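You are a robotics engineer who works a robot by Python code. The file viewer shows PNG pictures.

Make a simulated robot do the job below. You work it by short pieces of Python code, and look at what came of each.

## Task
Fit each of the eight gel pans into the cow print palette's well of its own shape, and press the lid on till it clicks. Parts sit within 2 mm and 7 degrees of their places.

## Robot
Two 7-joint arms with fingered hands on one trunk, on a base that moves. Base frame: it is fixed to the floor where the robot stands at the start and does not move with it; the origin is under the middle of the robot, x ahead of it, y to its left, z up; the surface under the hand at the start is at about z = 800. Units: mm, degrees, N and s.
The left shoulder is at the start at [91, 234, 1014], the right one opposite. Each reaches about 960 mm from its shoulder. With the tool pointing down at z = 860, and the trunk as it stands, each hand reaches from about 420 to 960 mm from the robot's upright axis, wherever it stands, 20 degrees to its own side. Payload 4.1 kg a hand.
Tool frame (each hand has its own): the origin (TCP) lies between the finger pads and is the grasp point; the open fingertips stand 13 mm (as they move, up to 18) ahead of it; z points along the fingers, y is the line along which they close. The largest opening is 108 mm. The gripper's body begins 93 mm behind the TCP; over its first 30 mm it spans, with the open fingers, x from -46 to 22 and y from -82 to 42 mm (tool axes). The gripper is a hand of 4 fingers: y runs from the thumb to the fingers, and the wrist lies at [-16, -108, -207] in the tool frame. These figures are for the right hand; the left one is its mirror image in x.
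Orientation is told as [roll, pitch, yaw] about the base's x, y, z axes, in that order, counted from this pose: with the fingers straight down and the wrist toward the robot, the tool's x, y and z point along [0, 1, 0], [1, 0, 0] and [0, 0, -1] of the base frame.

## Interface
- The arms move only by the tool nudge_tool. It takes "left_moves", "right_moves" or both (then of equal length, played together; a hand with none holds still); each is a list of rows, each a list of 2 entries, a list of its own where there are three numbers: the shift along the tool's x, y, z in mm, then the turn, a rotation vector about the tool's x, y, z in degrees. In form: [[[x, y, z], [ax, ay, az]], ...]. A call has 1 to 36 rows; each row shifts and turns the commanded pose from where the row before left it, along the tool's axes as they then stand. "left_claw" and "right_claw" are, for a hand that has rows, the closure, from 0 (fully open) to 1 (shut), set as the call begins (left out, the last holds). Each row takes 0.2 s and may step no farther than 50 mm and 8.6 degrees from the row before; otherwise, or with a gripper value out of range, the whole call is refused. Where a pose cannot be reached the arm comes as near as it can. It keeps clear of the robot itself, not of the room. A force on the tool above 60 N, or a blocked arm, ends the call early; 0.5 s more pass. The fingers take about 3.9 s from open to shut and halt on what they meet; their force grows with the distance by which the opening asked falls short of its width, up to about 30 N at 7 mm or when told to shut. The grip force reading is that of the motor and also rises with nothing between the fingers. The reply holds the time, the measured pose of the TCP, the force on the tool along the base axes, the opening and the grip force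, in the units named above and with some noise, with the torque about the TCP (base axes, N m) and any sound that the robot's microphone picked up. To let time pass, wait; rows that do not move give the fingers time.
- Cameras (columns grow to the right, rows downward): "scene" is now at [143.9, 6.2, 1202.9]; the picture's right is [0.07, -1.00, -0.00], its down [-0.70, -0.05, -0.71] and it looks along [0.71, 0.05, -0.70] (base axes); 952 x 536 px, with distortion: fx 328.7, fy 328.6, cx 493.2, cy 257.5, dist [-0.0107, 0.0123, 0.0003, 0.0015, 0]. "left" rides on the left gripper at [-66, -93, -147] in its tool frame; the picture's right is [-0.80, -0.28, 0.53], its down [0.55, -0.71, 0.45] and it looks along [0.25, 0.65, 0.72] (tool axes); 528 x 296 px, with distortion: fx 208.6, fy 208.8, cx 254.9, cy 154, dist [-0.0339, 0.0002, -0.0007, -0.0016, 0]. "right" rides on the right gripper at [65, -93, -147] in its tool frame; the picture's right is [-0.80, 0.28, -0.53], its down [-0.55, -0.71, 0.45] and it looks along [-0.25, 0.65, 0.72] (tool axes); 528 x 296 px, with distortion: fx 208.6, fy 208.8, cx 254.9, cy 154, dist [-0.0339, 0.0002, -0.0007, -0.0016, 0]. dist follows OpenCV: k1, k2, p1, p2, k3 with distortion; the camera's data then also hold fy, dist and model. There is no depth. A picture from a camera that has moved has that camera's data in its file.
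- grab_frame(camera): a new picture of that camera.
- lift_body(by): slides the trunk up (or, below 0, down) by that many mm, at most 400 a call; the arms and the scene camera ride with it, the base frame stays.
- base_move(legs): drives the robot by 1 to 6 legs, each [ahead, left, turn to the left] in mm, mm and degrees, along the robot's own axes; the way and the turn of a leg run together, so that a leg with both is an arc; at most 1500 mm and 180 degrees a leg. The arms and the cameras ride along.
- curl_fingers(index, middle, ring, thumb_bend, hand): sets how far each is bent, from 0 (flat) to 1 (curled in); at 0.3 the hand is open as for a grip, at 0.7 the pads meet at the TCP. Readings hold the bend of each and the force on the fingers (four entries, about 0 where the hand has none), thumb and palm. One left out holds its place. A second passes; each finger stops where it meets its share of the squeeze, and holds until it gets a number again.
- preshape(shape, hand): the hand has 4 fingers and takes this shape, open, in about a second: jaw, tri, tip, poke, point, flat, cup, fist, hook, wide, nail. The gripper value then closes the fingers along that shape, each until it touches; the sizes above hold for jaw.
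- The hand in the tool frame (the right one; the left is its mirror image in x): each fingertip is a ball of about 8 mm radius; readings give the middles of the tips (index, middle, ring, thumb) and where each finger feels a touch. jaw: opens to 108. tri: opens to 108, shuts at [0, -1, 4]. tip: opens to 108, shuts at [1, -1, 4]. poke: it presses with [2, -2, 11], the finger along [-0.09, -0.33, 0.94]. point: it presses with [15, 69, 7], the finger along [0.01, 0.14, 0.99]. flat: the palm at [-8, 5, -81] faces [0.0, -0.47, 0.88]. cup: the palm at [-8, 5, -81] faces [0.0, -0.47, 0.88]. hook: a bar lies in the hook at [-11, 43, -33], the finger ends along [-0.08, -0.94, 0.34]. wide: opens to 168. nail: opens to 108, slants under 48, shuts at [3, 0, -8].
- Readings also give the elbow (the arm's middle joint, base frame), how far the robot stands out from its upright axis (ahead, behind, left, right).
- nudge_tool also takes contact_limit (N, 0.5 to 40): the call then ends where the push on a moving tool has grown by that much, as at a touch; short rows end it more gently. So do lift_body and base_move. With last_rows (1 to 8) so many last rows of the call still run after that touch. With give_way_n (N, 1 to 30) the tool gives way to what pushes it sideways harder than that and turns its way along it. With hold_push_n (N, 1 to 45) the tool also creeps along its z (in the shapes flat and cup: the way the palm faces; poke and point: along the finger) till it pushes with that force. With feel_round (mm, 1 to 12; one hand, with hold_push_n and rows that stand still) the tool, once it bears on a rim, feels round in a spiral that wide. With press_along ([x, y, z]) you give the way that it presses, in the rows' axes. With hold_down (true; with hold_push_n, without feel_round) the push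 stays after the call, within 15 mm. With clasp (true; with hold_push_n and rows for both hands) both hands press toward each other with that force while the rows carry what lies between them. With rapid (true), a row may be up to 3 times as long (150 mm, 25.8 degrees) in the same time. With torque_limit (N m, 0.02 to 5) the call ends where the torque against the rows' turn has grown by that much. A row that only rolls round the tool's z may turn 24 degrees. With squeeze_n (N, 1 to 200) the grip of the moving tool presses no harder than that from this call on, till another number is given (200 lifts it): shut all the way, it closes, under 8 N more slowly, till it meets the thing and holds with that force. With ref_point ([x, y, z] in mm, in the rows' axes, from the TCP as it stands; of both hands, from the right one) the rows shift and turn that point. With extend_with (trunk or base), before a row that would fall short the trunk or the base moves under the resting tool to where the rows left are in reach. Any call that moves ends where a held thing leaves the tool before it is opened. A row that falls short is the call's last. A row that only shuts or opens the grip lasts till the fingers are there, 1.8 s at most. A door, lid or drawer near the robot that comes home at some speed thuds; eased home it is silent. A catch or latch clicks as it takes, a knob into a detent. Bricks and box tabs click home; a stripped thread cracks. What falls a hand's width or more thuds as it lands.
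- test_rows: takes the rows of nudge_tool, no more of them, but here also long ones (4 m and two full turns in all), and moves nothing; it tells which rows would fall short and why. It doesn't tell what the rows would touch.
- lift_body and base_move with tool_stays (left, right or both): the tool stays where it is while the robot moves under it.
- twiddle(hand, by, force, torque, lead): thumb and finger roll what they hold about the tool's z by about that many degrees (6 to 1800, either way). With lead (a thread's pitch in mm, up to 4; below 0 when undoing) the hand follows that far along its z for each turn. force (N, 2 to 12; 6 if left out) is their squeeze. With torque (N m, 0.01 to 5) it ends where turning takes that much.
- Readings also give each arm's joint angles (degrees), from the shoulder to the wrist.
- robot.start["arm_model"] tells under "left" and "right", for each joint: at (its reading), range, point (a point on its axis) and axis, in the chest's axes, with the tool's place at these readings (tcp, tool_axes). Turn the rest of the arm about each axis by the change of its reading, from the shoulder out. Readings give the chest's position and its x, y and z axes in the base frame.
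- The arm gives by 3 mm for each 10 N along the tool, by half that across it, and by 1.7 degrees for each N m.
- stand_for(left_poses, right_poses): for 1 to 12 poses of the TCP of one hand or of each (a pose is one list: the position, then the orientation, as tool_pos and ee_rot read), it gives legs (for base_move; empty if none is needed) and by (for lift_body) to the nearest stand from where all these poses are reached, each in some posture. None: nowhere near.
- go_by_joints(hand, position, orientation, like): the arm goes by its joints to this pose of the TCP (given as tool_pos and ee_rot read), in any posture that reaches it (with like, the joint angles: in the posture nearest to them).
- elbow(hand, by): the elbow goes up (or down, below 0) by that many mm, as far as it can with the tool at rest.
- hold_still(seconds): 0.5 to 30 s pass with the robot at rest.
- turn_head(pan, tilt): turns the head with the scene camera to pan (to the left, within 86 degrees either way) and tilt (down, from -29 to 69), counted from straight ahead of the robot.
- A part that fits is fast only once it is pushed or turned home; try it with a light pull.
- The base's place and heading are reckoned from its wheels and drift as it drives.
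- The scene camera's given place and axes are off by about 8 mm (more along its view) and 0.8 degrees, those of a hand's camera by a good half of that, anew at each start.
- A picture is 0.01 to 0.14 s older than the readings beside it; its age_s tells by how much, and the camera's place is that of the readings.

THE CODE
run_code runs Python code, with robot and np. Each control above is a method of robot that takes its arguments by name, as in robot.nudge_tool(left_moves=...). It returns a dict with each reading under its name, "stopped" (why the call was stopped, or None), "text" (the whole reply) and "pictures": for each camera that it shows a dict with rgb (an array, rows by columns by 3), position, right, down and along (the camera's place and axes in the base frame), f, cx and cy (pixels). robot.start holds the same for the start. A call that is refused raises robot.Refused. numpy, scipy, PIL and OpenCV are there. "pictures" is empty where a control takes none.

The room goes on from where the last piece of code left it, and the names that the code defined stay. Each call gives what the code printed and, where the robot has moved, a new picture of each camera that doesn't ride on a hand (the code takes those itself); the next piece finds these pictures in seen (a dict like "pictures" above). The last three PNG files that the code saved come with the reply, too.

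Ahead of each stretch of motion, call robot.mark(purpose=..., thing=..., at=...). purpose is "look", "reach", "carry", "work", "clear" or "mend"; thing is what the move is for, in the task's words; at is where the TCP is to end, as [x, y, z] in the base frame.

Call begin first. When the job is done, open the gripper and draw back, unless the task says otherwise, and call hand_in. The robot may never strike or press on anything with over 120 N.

Request:
begin()

```text
The code runs in /workdir/runs/start0.
time_s: 0.0
left_tool_pos: [612.3, 219.5, 1054.0]
left_ee_rot: [0.0, 0.1, 0.0]
left_wrist_force: [0.6, -0.2, -0.6]
left_moment: [-0.01, -0.01, -0.02]
left_gripper_width: 107.5
left_grasp_force: 0.1
left_shape: jaw
left_bend: [0.3, 0.3, 0.3, 0.3]
left_finger forces: [0.0, 0.0, 0.1, 0.0, 0.0, 0.1]
left_fingertips: [[-8.9, 60.7, 3.5], [10.0, 62.6, 4.0], [27.9, 62.0, 0.2], [6.4, -60.7, 2.0]]
left_joint angles: [80.6, 63.3, -37.5, 119.0, 75.7, -104.4, 66.2]
left_elbow: [372.5, 491.1, 1072.2]
right_tool_pos: [529.0, -260.3, 1055.7]
right_ee_rot: [0.1, 0.1, 0.0]
right_wrist_force: [-0.8, -0.4, 0.2]
right_moment: [0.02, 0.0, -0.01]
right_gripper_width: 108.1
right_grasp_force: 0.0
right_shape: jaw
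right_bend: [0.3, 0.3, 0.3, 0.3]
right_finger forces: [0.0, 0.0, 0.0, 0.0, 0.0, 0.0]
right_fingertips: [[8.5, 61.3, 4.0], [-9.9, 62.5, 3.7], [-28.7, 62.2, 0.2], [-6.9, -60.8, 2.3]]
right_joint angles: [78.5, 74.4, -28.7, 109.0, -97.8, 104.2, -131.7]
right_elbow: [312.7, -538.7, 1093.1]
trunk travel left (down, up): [-503.0, 437.0]
robot x, y, heading: [3.1, -2.6, 0.0]
stands out: [694.0, 289.0, 569.0, 620.0]
chest position: [3.9, 0.2, 996.8]
chest axes: [[1.0, 0.0, -0.004], [0.0, 1.0, 0.0003], [0.004, -0.0003, 1.0]]
head pan, tilt: [4.1, 44.3]
at 0 s; pictures: scene
```

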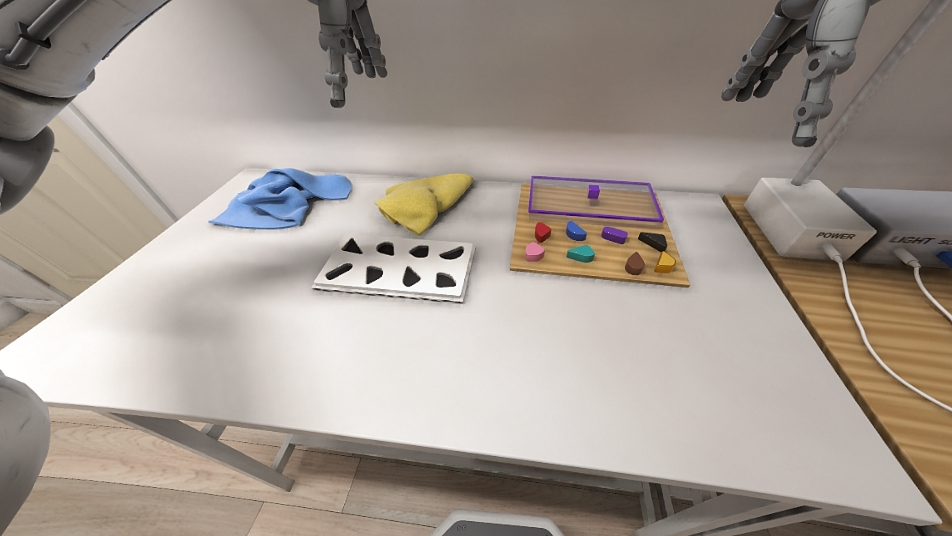

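```python
import cv2, os
from PIL import Image
print(robot.start.keys())
for k,v in robot.start.items():
    if k not in('pictures','text'): print(k,v)
P={}
for c in ['scene','left','right']:
    r=robot.grab_frame(camera=c)
    p=r['pictures'][c]; P[c]=p
    print(c,{k:v for k,v in p.items() if k!='rgb'})
im=P['scene']['rgb']
Image.fromarray(im[160:320,290:710]).resize((1680,640),Image.BICUBIC).save('a.png')
Image.fromarray(P['left']['rgb']).resize((1056,592),Image.BICUBIC).save('b.png')
Image.fromarray(P['right']['rgb']).resize((1056,592),Image.BICUBIC).save('c.png')
```

```text
dict_keys(['stopped', 'text', 'time_s', 'left_tool_pos', 'left_ee_rot', 'left_wrist_force', 'left_moment', 'left_gripper_width', 'left_grasp_force', 'left_shape', 'left_bend', 'left_finger forces', 'left_fingertips', 'left_joint angles', 'left_elbow', 'right_tool_pos', 'right_ee_rot', 'right_wrist_force', 'right_moment', 'right_gripper_width', 'right_grasp_force', 'right_shape', 'right_bend', 'right_finger forces', 'right_fingertips', 'right_joint angles', 'right_elbow', 'trunk travel left (down, up)', 'robot x, y, heading', 'stands out', 'chest position', 'chest axes', 'head pan, tilt', 'pictures', 'arm_model'])
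stopped None
time_s 0.0
left_tool_pos [612.3, 219.5, 1054.0]
left_ee_rot [0.0, 0.1, 0.0]
left_wrist_force [0.6, -0.2, -0.6]
left_moment [-0.01, -0.01, -0.02]
left_gripper_width 107.5
left_grasp_force 0.1
left_shape jaw
left_bend [0.3, 0.3, 0.3, 0.3]
left_finger forces [0.0, 0.0, 0.1, 0.0, 0.0, 0.1]
left_fingertips [[-8.9, 60.7, 3.5], [10.0, 62.6, 4.0], [27.9, 62.0, 0.2], [6.4, -60.7, 2.0]]
left_joint angles [80.6, 63.3, -37.5, 119.0, 75.7, -104.4, 66.2]
left_elbow [372.5, 491.1, 1072.2]
right_tool_pos [529.0, -260.3, 1055.7]
right_ee_rot [0.1, 0.1, 0.0]
right_wrist_force [-0.8, -0.4, 0.2]
right_moment [0.02, 0.0, -0.01]
right_gripper_width 108.1
right_grasp_force 0.0
right_shape jaw
right_bend [0.3, 0.3, 0.3, 0.3]
right_finger forces [0.0, 0.0, 0.0, 0.0, 0.0, 0.0]
right_fingertips [[8.5, 61.3, 4.0], [-9.9, 62.5, 3.7], [-28.7, 62.2, 0.2], [-6.9, -60.8, 2.3]]
right_joint angles [78.5, 74.4, -28.7, 109.0, -97.8, 104.2, -131.7]
right_elbow [312.7, -538.7, 1093.1]
trunk travel left (down, up) [-503.0, 437.0]
robot x, y, heading [3.1, -2.6, 0.0]
stands out [694.0, 289.0, 569.0, 620.0]
chest position [3.9, 0.2, 996.8]
chest axes [[1.0, 0.0, -0.004], [0.0, 1.0, 0.0003], [0.004, -0.0003, 1.0]]
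head pan, tilt [4.1, 44.3]
arm_model {'left': {'at': [80.58, 63.34, -37.46, 119.0, 75.74, -104.44, 66.2], 'range': [[-66.0, 170.0], [-23.0, 147.0], [-147.0, 147.0], [2.0, 144.0], [-164.0, 164.0], [-115.0, 115.0], [-172.0, 172.0]], 'point': [[66.1, 165.9, 0.5], [87.4, 234.2, 18.0], [165.9, 317.2, 30.3], [366.6, 491.5, 76.6], [410.8, 408.5, 134.1], [493.9, 235.9, 268.1], [527.3, 235.9, 224.4]], 'axis': [[0.0012, -0.9554, -0.2953], [0.16, -0.2913, 0.9432], [-0.6829, -0.7226, -0.1073], [0.4684, -0.3205, -0.8233], [-0.1591, 0.886, -0.4355], [-0.7269, -0.4037, -0.5556], [-0.6073, 0.0001, 0.7945]], 'slides': [False, False, False, False, False, False, False], 'tcp': [603.6, 219.7, 61.9], 'tool_axes': [[-0.0001, 1.0, -0.0001], [1.0, 0.0001, 0.0069], [0.0069, -0.0001, -1.0]]}, 'right': {'at': [78.52, 74.36, -28.66, 109.0, -97.84, 104.16, -131.67], 'range': [[-66.0, 170.0], [-23.0, 147.0], [-147.0, 147.0], [2.0, 144.0], [-164.0, 164.0], [-115.0, 115.0], [-172.0, 172.0]], 'point': [[66.1, -165.4, 0.6], [87.3, -233.8, 17.4], [148.2, -329.7, 34.3], [308.4, -538.3, 95.0], [368.4, -481.7, 168.1], [411.3, -275.8, 270.0], [444.6, -275.8, 226.3]], 'axis': [[-0.0012, -0.9553, 0.2958], [-0.1954, -0.2899, -0.9369], [0.5306, -0.8347, 0.1476], [-0.63, -0.2719, 0.7274], [0.3634, 0.7245, 0.5856], [-0.5939, 0.6645, -0.4536], [0.6071, 0.0002, -0.7946]], 'slides': [False, False, False, False, False, False, False], 'tcp': [520.8, -259.5, 63.8], 'tool_axes': [[-0.0005, 1.0, -0.0001], [1.0, 0.0005, 0.0066], [0.0066, -0.0001, -1.0]]}}
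scene {'position': array([ 143.9,    6.2, 1202.9]), 'right': array([ 7.220e-02, -9.974e-01, -6.000e-04]), 'down': array([-0.699 , -0.0502, -0.7134]), 'along': array([ 0.7115,  0.0519, -0.7008]), 'f': 328.7, 'cx': 493.2, 'cy': 257.5, 'fy': 328.6, 'dist': array([-0.0107,  0.0123,  0.0003,  0.0015,  0.    ]), 'model': 'radial', 'age_s': 0.123}
left {'position': array([ 518.6,  152.2, 1199.2]), 'right': array([-0.2835, -0.7975, -0.5326]), 'down': array([-0.706 ,  0.5494, -0.4468]), 'along': array([ 0.649 ,  0.2493, -0.7188]), 'f': 208.6, 'cx': 254.9, 'cy': 154.0, 'fy': 208.8, 'dist': array([-0.0339,  0.0002, -0.0007, -0.0016,  0.    ]), 'model': 'radial', 'age_s': 0.113}
right {'position': array([ 437. , -194.3, 1202.8]), 'right': array([ 0.2841, -0.7975,  0.5322]), 'down': array([-0.7052, -0.5499, -0.4476]), 'along': array([ 0.6496, -0.2481, -0.7187]), 'f': 208.6, 'cx': 254.9, 'cy': 154.0, 'fy': 208.8, 'dist': array([-0.0339,  0.0002, -0.0007, -0.0016,  0.    ]), 'model': 'radial', 'age_s': 0.109}
at 0 s; pictures: a.png, b.png, c.png
```

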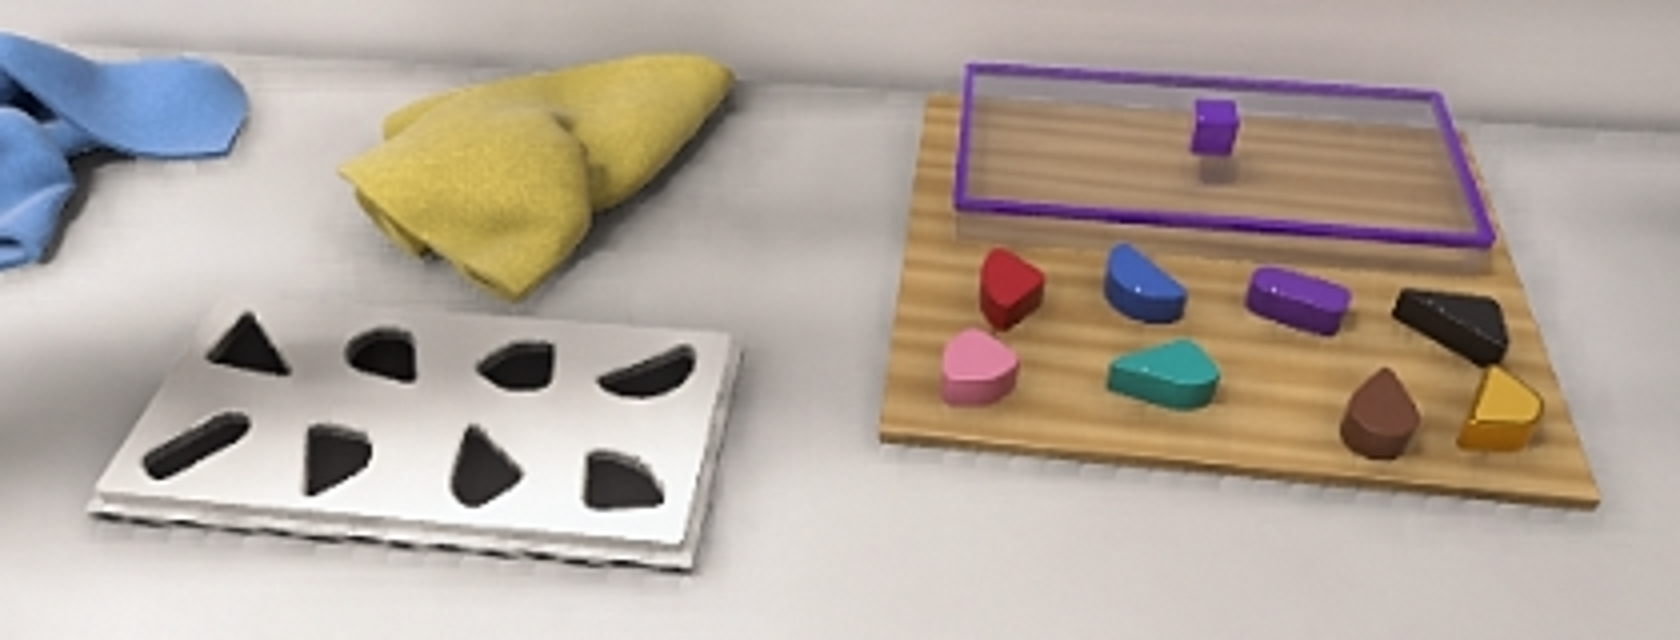

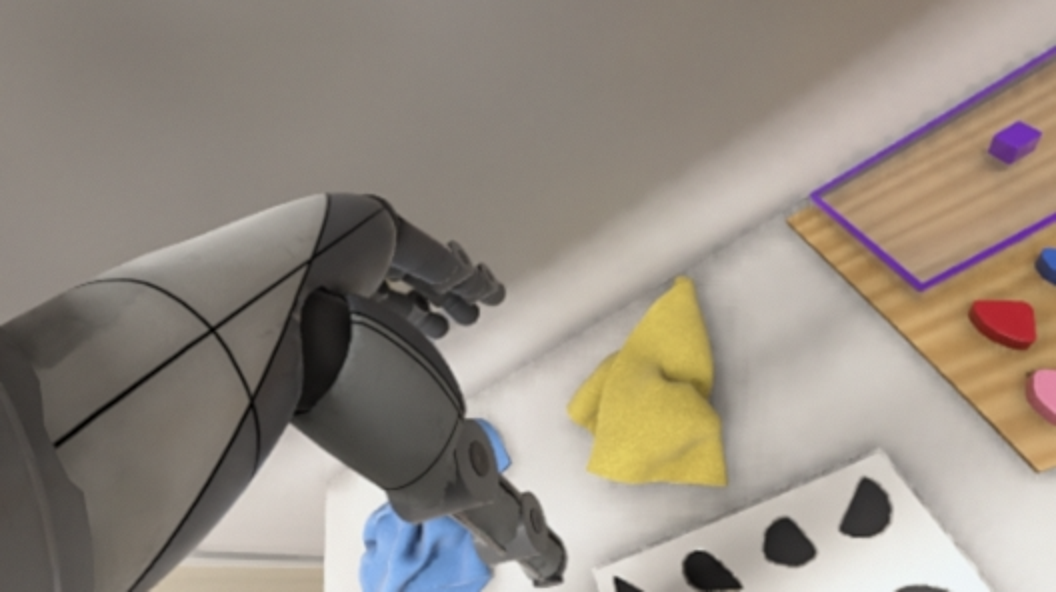

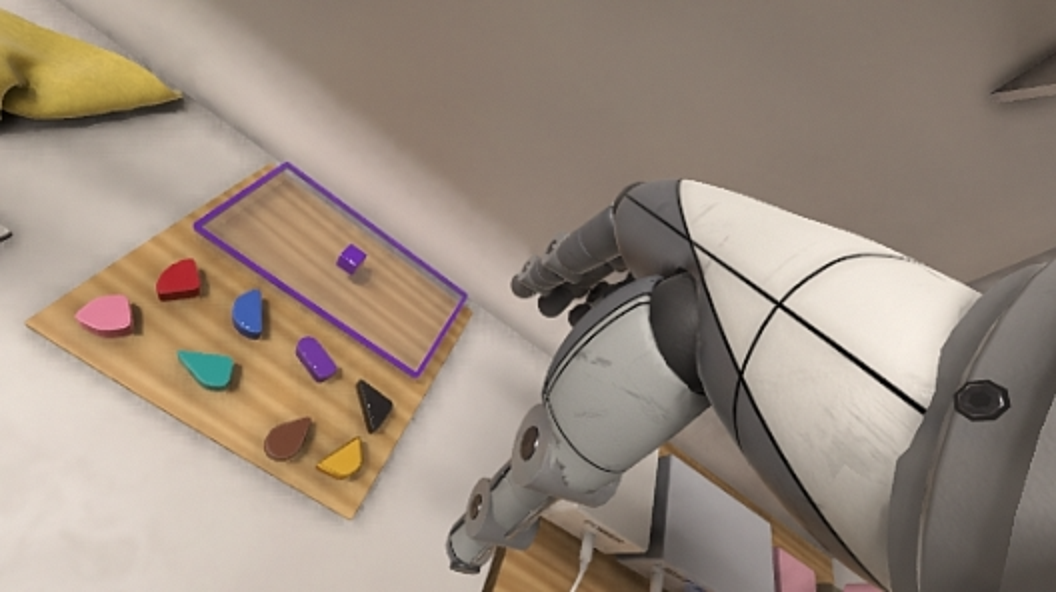

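```python
from scipy.spatial.transform import Rotation as Rot
from scipy.optimize import least_squares, minimize
import pickle, time
def camR(p):
    R=np.array([p['right'],p['down'],p['along']],float)
    u,s,vt=np.linalg.svd(R); return u@vt
def camK(p): return np.array([[p['f'],0,p['cx']],[0,p.get('fy',p['f']),p['cy']],[0,0,1.]])
def proj(p,X):
    X=np.asarray(X,float); sh=X.shape[:-1]
    Xc=(X.reshape(-1,3)-p['position'])@camR(p).T
    x=Xc[:,0]/Xc[:,2]; y=Xc[:,1]/Xc[:,2]
    k1,k2,p1,p2,k3=p['dist']; r2=x*x+y*y
    f=1+k1*r2+k2*r2*r2+k3*r2**3
    xd=x*f+2*p1*x*y+p2*(r2+2*x*x); yd=y*f+p1*(r2+2*y*y)+2*p2*x*y
    uv=np.stack([xd*p['f']+p['cx'],yd*p['fy']+p['cy']],-1)
    uv[(Xc[:,2]<=1)|(r2>6)]=-1e4
    return uv.reshape(sh+(2,))
def ray(p,uv):
    uv=np.asarray(uv,float).reshape(-1,1,2)
    n=cv2.undistortPointsIter(uv,camK(p),np.array(p['dist'],float),None,None,(3,50,1e-9)).reshape(-1,2)
    d=np.c_[n,np.ones(len(n))]@camR(p)
    return d/np.linalg.norm(d,axis=1,keepdims=True)
def back(p,uv,z):
    d=ray(p,uv); t=(z-p['position'][2])/d[:,2]
    return p['position']+d*t[:,None]
def tri(obs):
    A=np.zeros((3,3));b=np.zeros(3)
    for p,uv in obs:
        d=ray(p,uv)[0]; M=np.eye(3)-np.outer(d,d); A+=M; b+=M@p['position']
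    X=np.linalg.solve(A,b)
    return X,[np.round(proj(p,X)-uv,1) for p,uv in obs]
def rect(p,z,x0,x1,y0,y1,s=4,interp=cv2.INTER_CUBIC):
    # top view: up=+x, left=+y
    xs=x1-(np.arange(int((x1-x0)*s))+.5)/s; ys=y1-(np.arange(int((y1-y0)*s))+.5)/s
    X,Y=np.meshgrid(xs,ys,indexing='ij')
    uv=proj(p,np.stack([X,Y,np.full_like(X,z)],-1)).astype(np.float32)
    return np.clip(cv2.remap(np.asarray(p['rgb'],np.float32),uv[...,0],uv[...,1],interp),0,255).astype(np.uint8)
def grab(c,n=6):
    ps=[];
    for i in range(n):
        r=robot.grab_frame(camera=c); ps.append(r['pictures'][c])
    p=dict(ps[-1]); p['rgb']=np.mean([q['rgb'].astype(np.float32) for q in ps],0)
    for k in ['position','right','down','along']: p[k]=np.mean([q[k] for q in ps],0)
    p['read']={k:v for k,v in r.items() if k not in('pictures',)}
    p['spread']=np.std([q['position'] for q in ps],0)
    return p
def save(im,name,sc=1):
    im=np.clip(im,0,255).astype(np.uint8)
    if sc!=1: im=cv2.resize(im,None,fx=sc,fy=sc,interpolation=cv2.INTER_CUBIC)
    Image.fromarray(im).save(name)
t=time.time()
S0=grab('scene',10);L0=grab('left',8);R0=grab('right',8)
print(time.time()-t,S0['read'],S0['spread'],R0['spread'])
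save(rect(S0,820,440,660,30,290,5),'a.png')
save(rect(S0,820,480,800,-290,30,4),'b.png')
save(rect(R0,820,480,800,-290,30,4),'c.png')
```

```text
9.79887080192566 {'stopped': None, 'text': 'taken', 'taken': ''} [2.84217094e-14 8.88178420e-16 2.27373675e-13] [0.00000000e+00 2.84217094e-14 0.00000000e+00]
at 0 s; pictures: a.png, b.png, c.png
```

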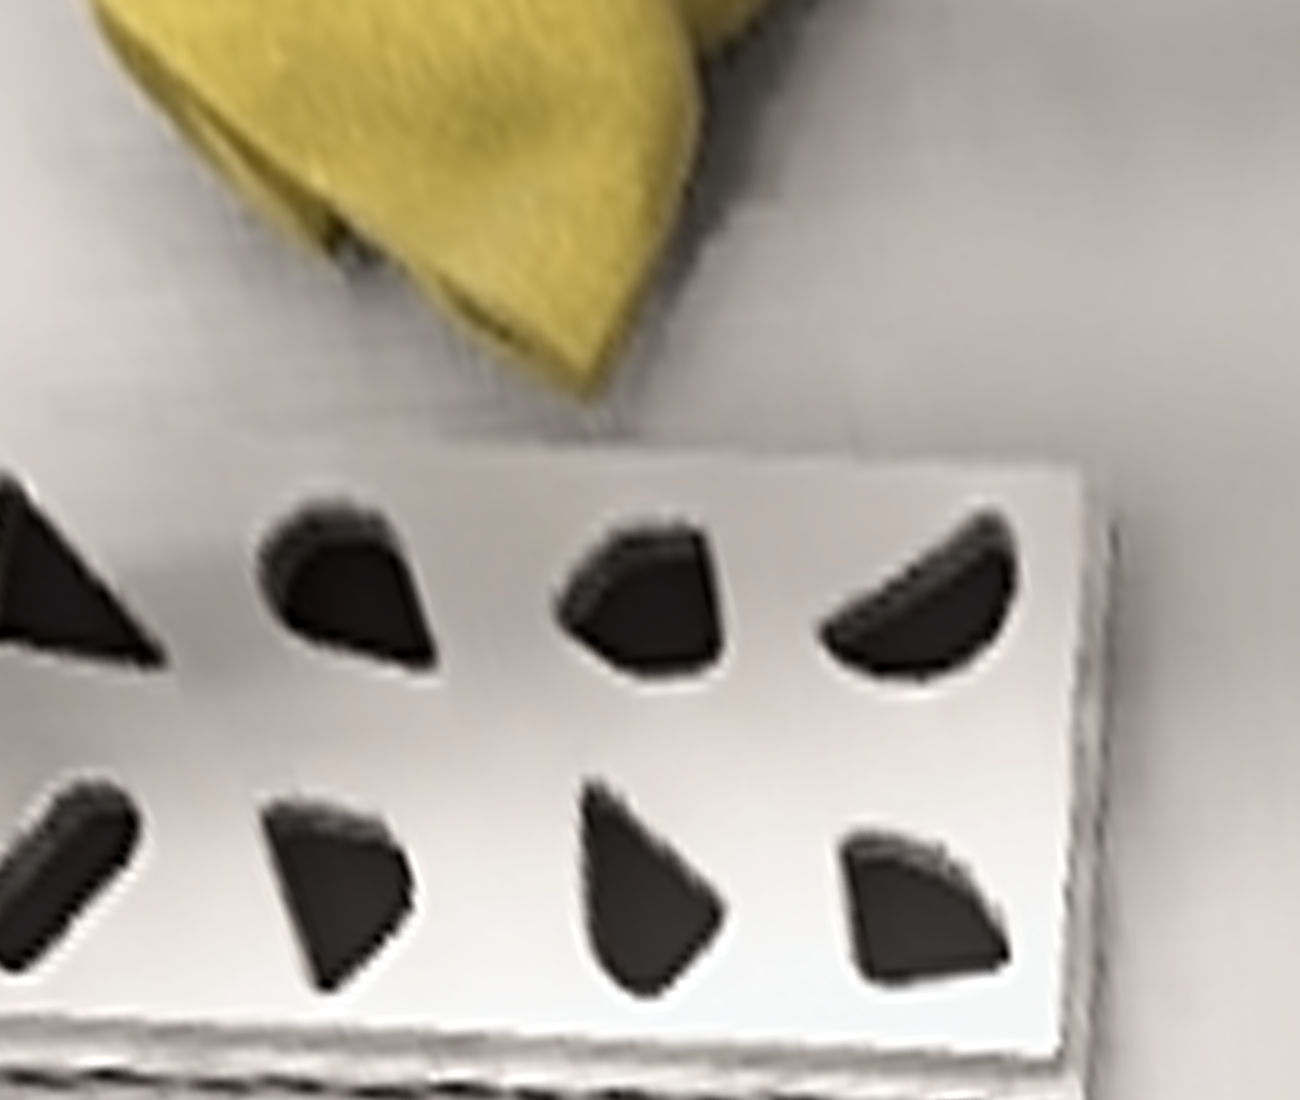

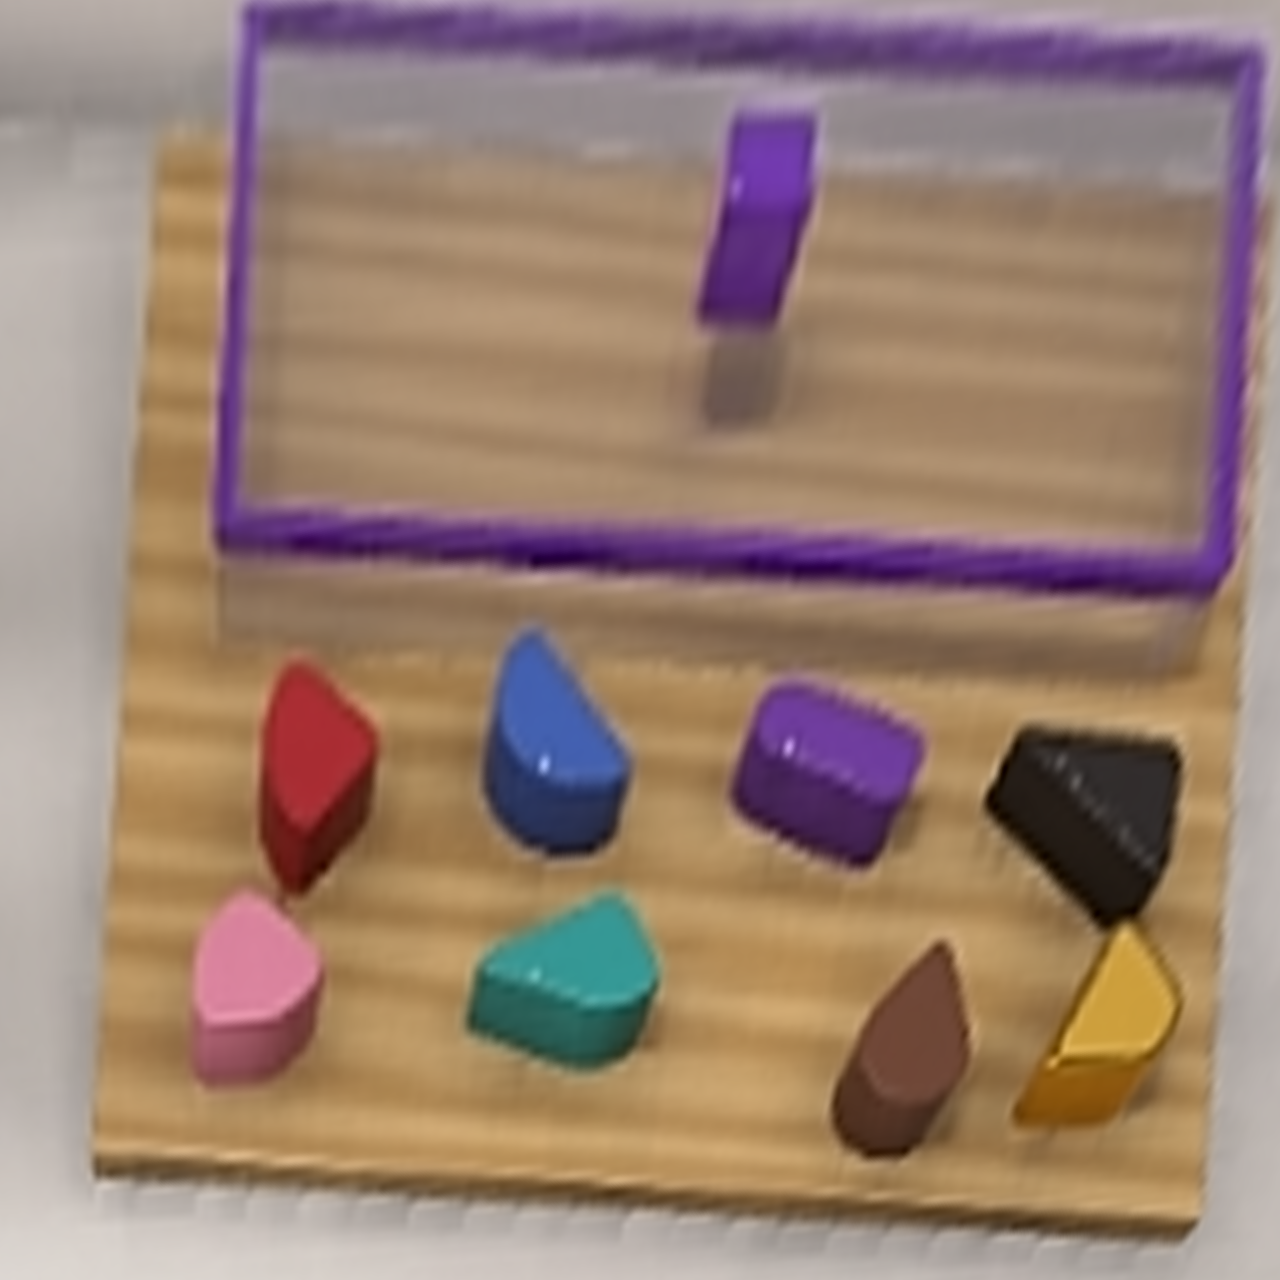

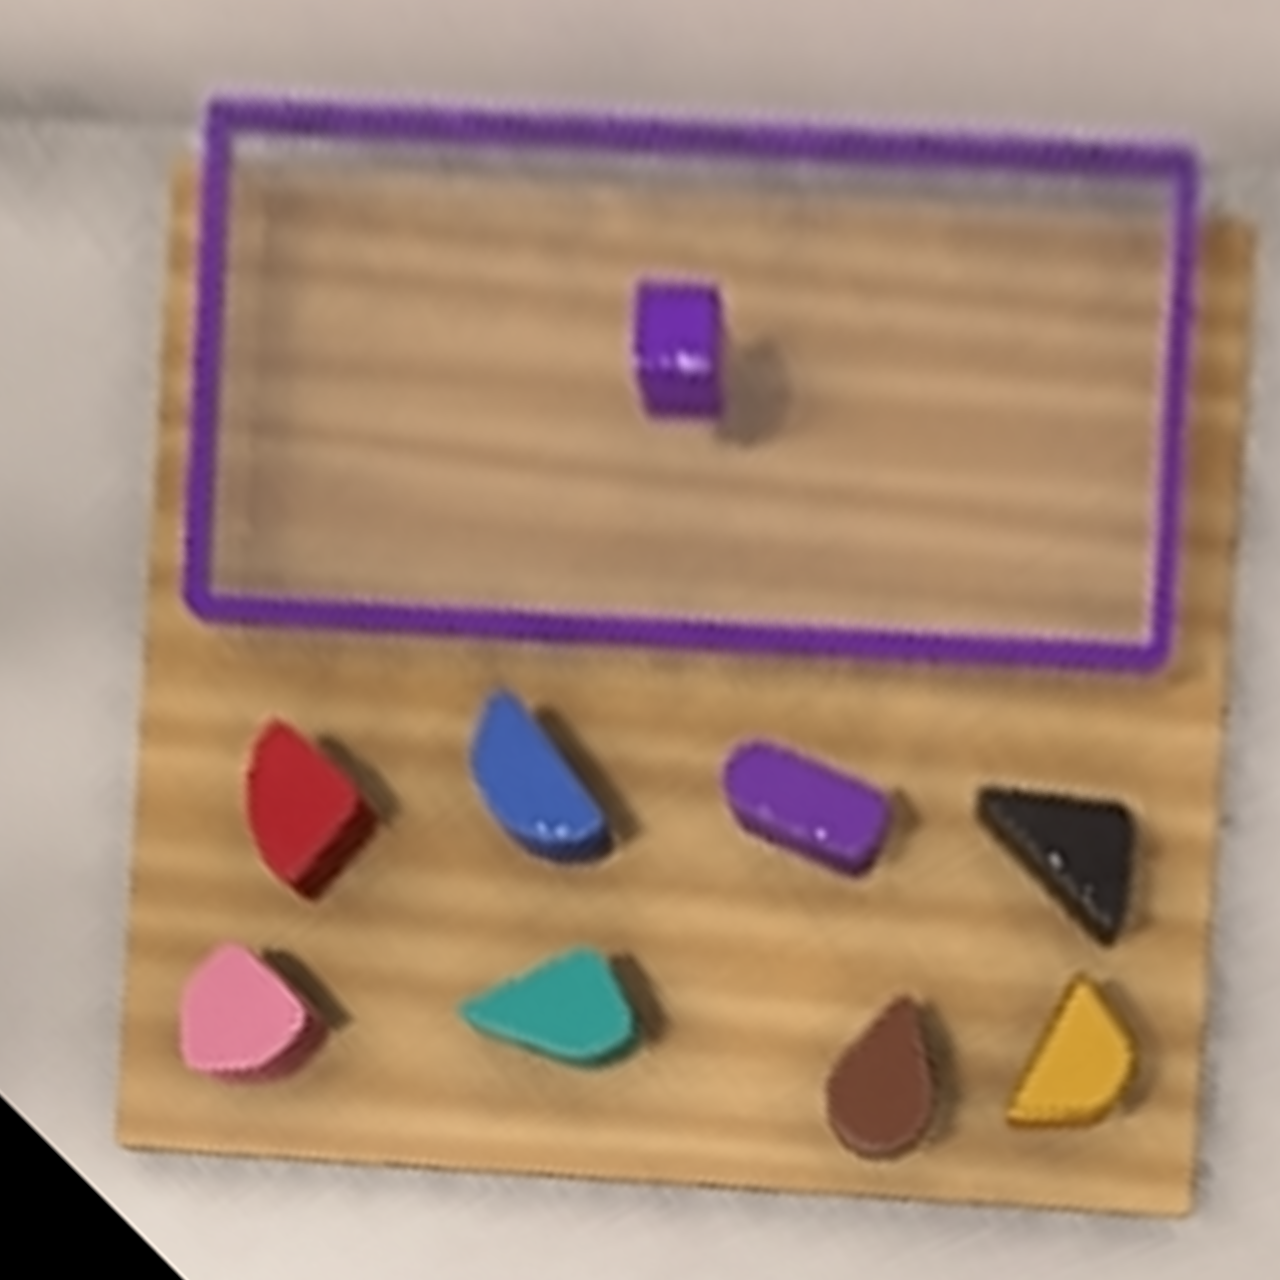

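```python
print(np.abs(S0['rgb']-P['scene']['rgb']).mean(), np.abs(R0['rgb']-P['right']['rgb']).mean())
def crop(p,u0,u1,v0,v1,sc,name,pts=None,grid=10):
    im=np.clip(p['rgb'][v0:v1,u0:u1],0,255).astype(np.uint8)
    im=cv2.resize(im,None,fx=sc,fy=sc,interpolation=cv2.INTER_CUBIC)
    if grid:
        for u in range((u0//grid+1)*grid,u1,grid):
            x=int((u-u0+.5)*sc); cv2.line(im,(x,0),(x,8),(255,0,0),1); cv2.putText(im,str(u),(x-12,20),0,.4,(255,0,0),1)
        for v in range((v0//grid+1)*grid,v1,grid):
            y=int((v-v0+.5)*sc); cv2.line(im,(0,y),(8,y),(255,0,0),1); cv2.putText(im,str(v),(10,y+4),0,.4,(255,0,0),1)
    if pts is not None:
        for q,col in pts:
            for u,v in np.asarray(q).reshape(-1,2):
                if abs(u)<5000: cv2.circle(im,(int((u-u0+.5)*sc),int((v-v0+.5)*sc)),1,col,-1)
    if name: Image.fromarray(im).save(name)
    return im
crop(S0,300,490,222,312,9,'a.png')
crop(S0,500,700,168,296,8,'b.png')
save(rect(S0,815,430,610,40,340,5),'c.png')
```

```text
0.63883054 0.7035105
at 0 s; pictures: a.png, b.png, c.png
```

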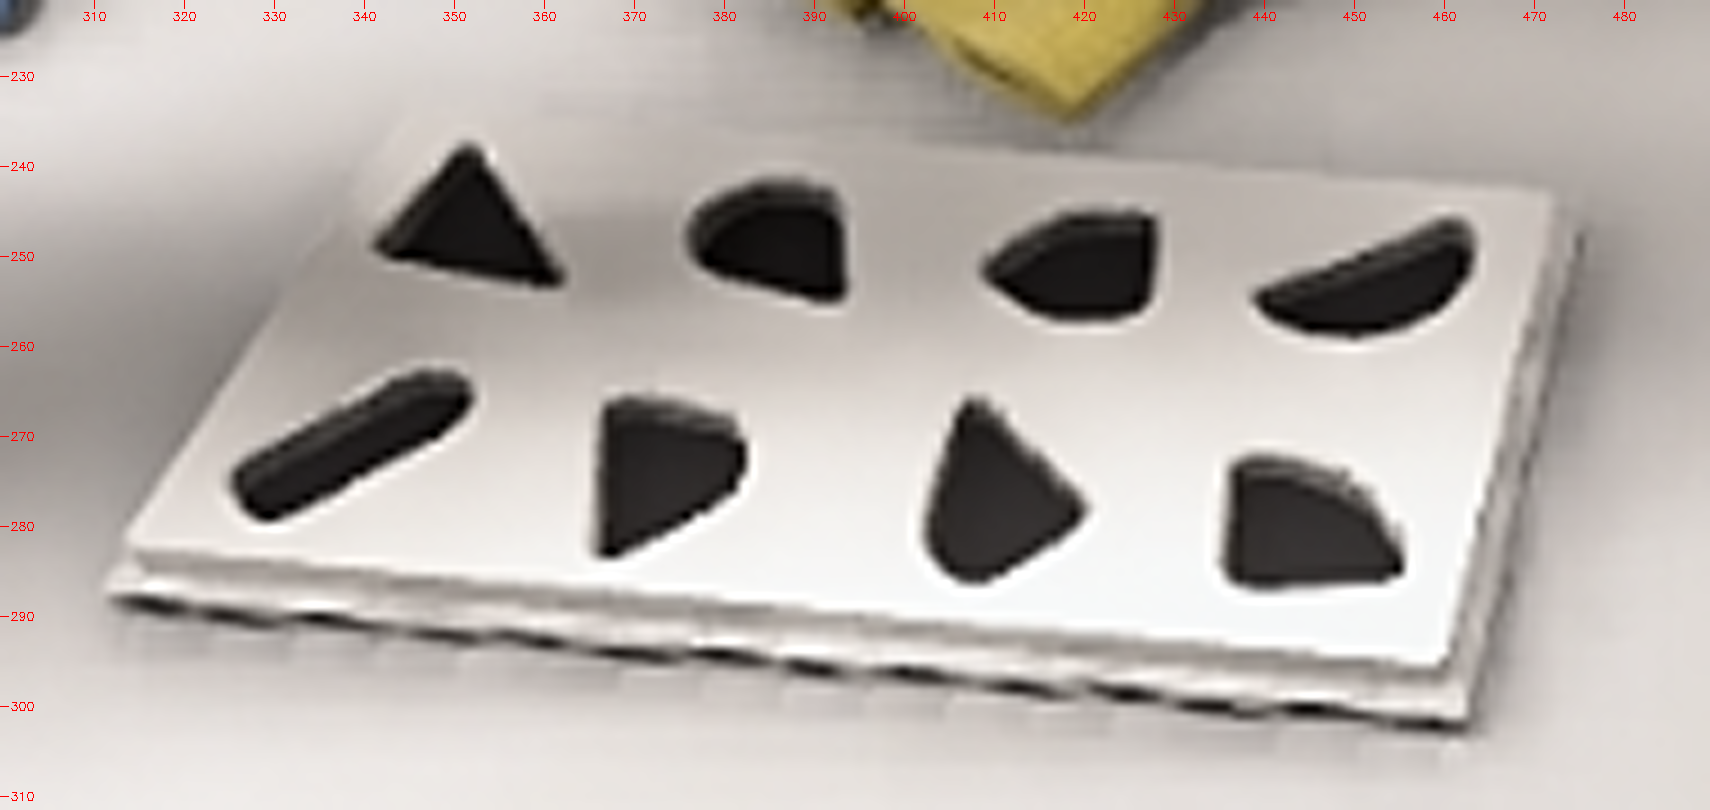

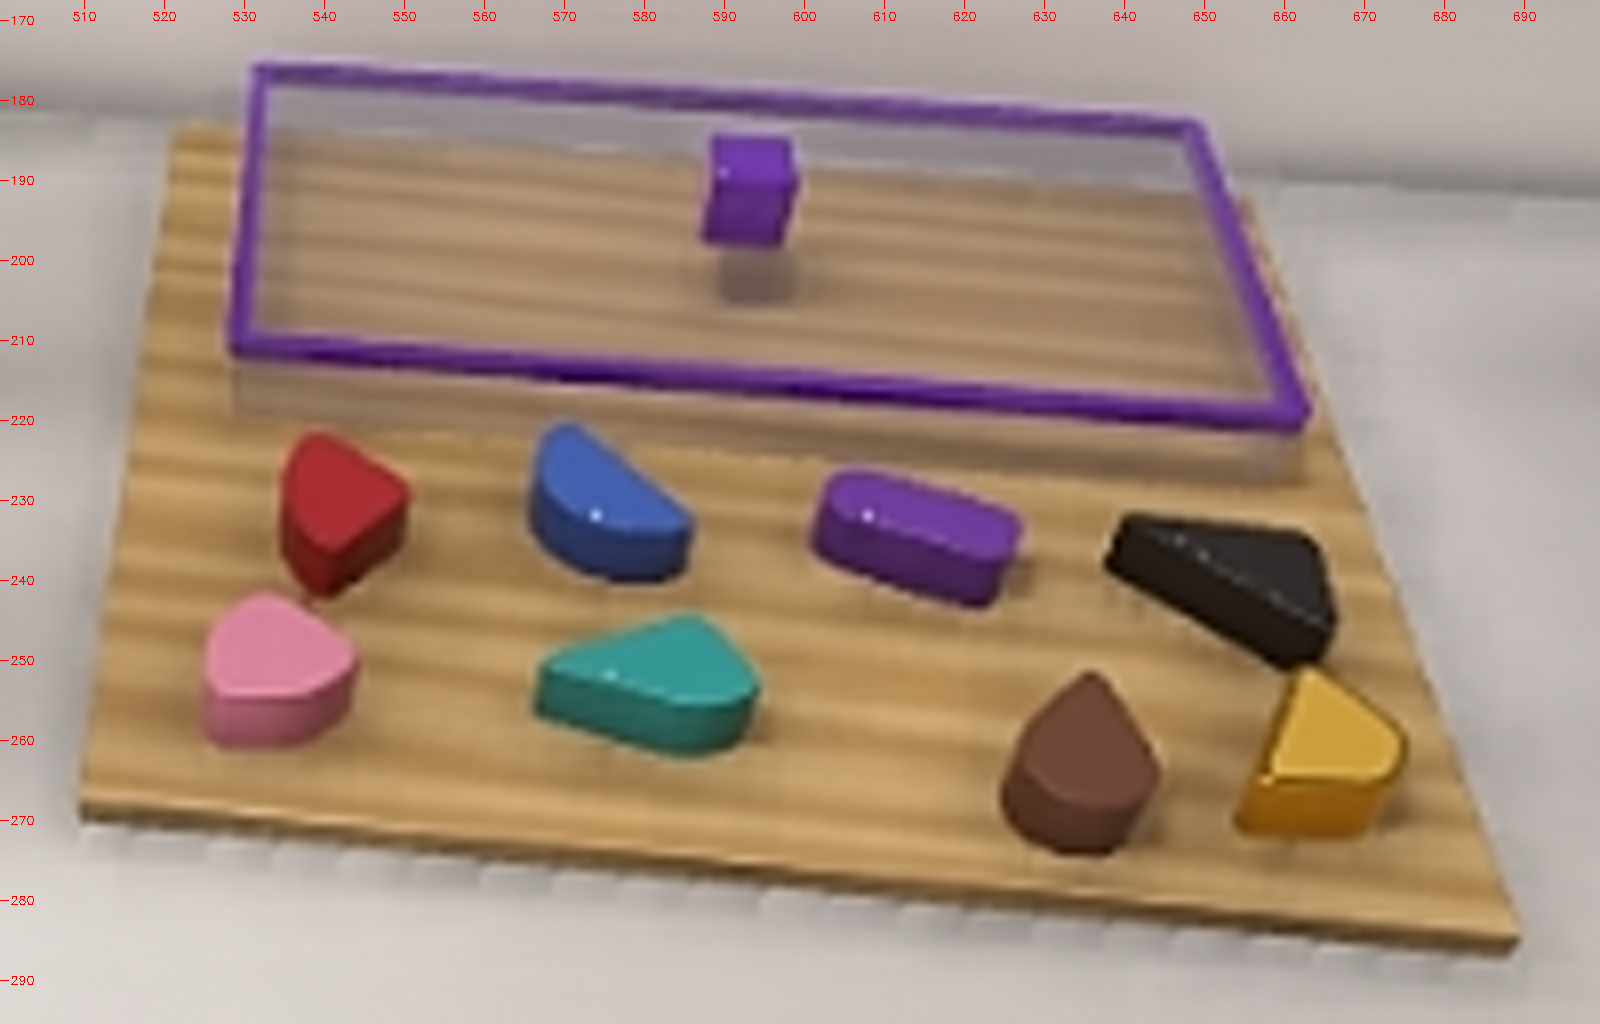

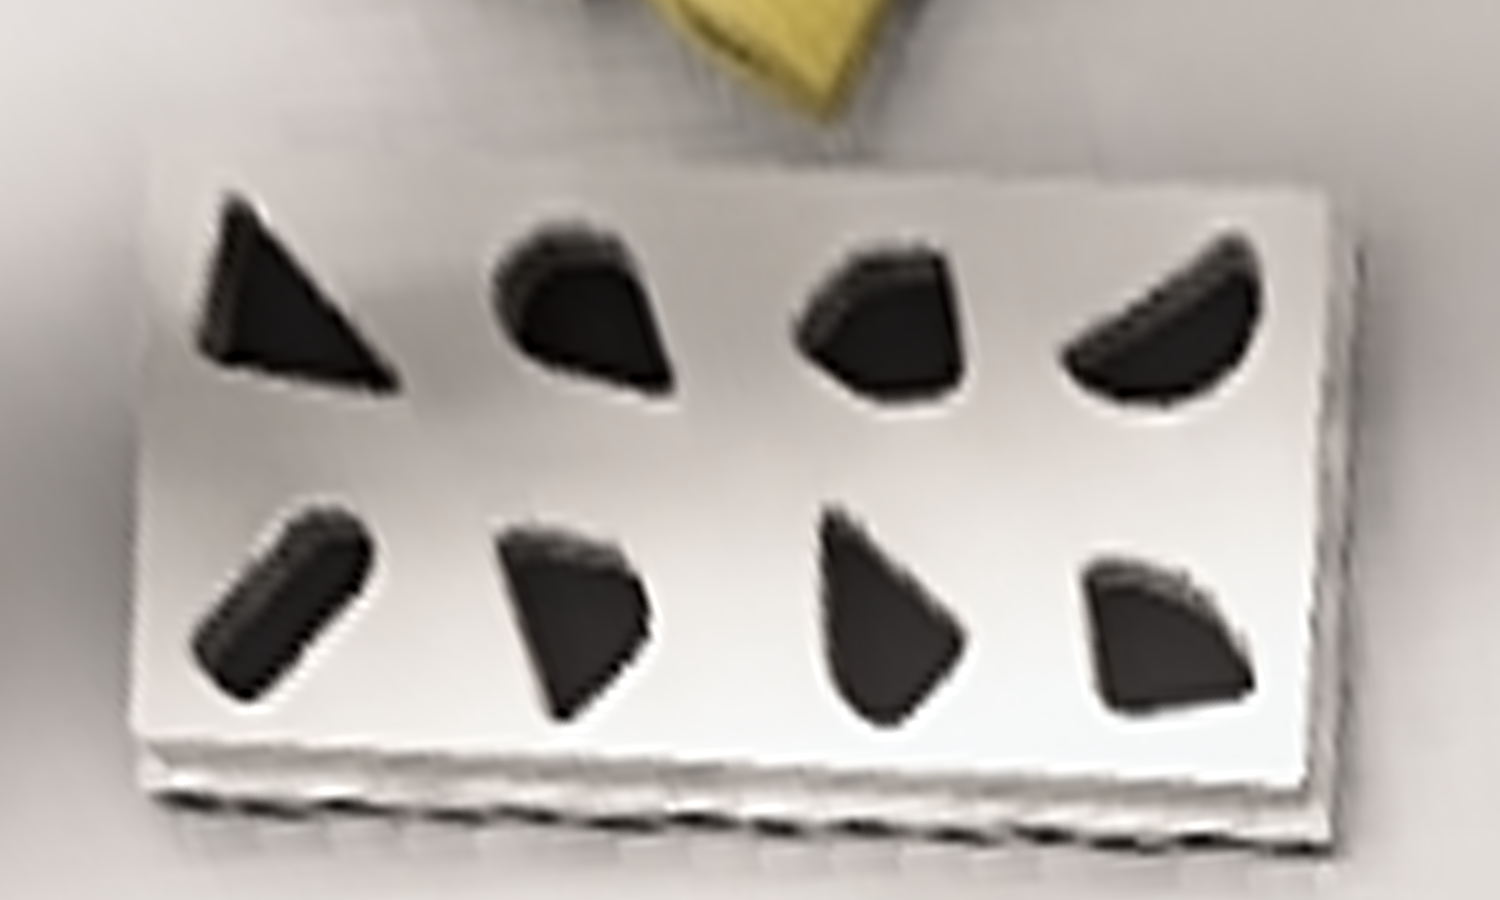

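```python
crop(R0,0,250,70,270,6,'a.png')
crop(L0,280,528,20,296,5,'b.png')
a=crop(S0,300,400,0,115,7,None); b=crop(S0,710,860,40,155,7,None)
Image.fromarray(np.hstack([a,b])).save('c.png')
```

```text
at 0 s; pictures: a.png, b.png, c.png
```

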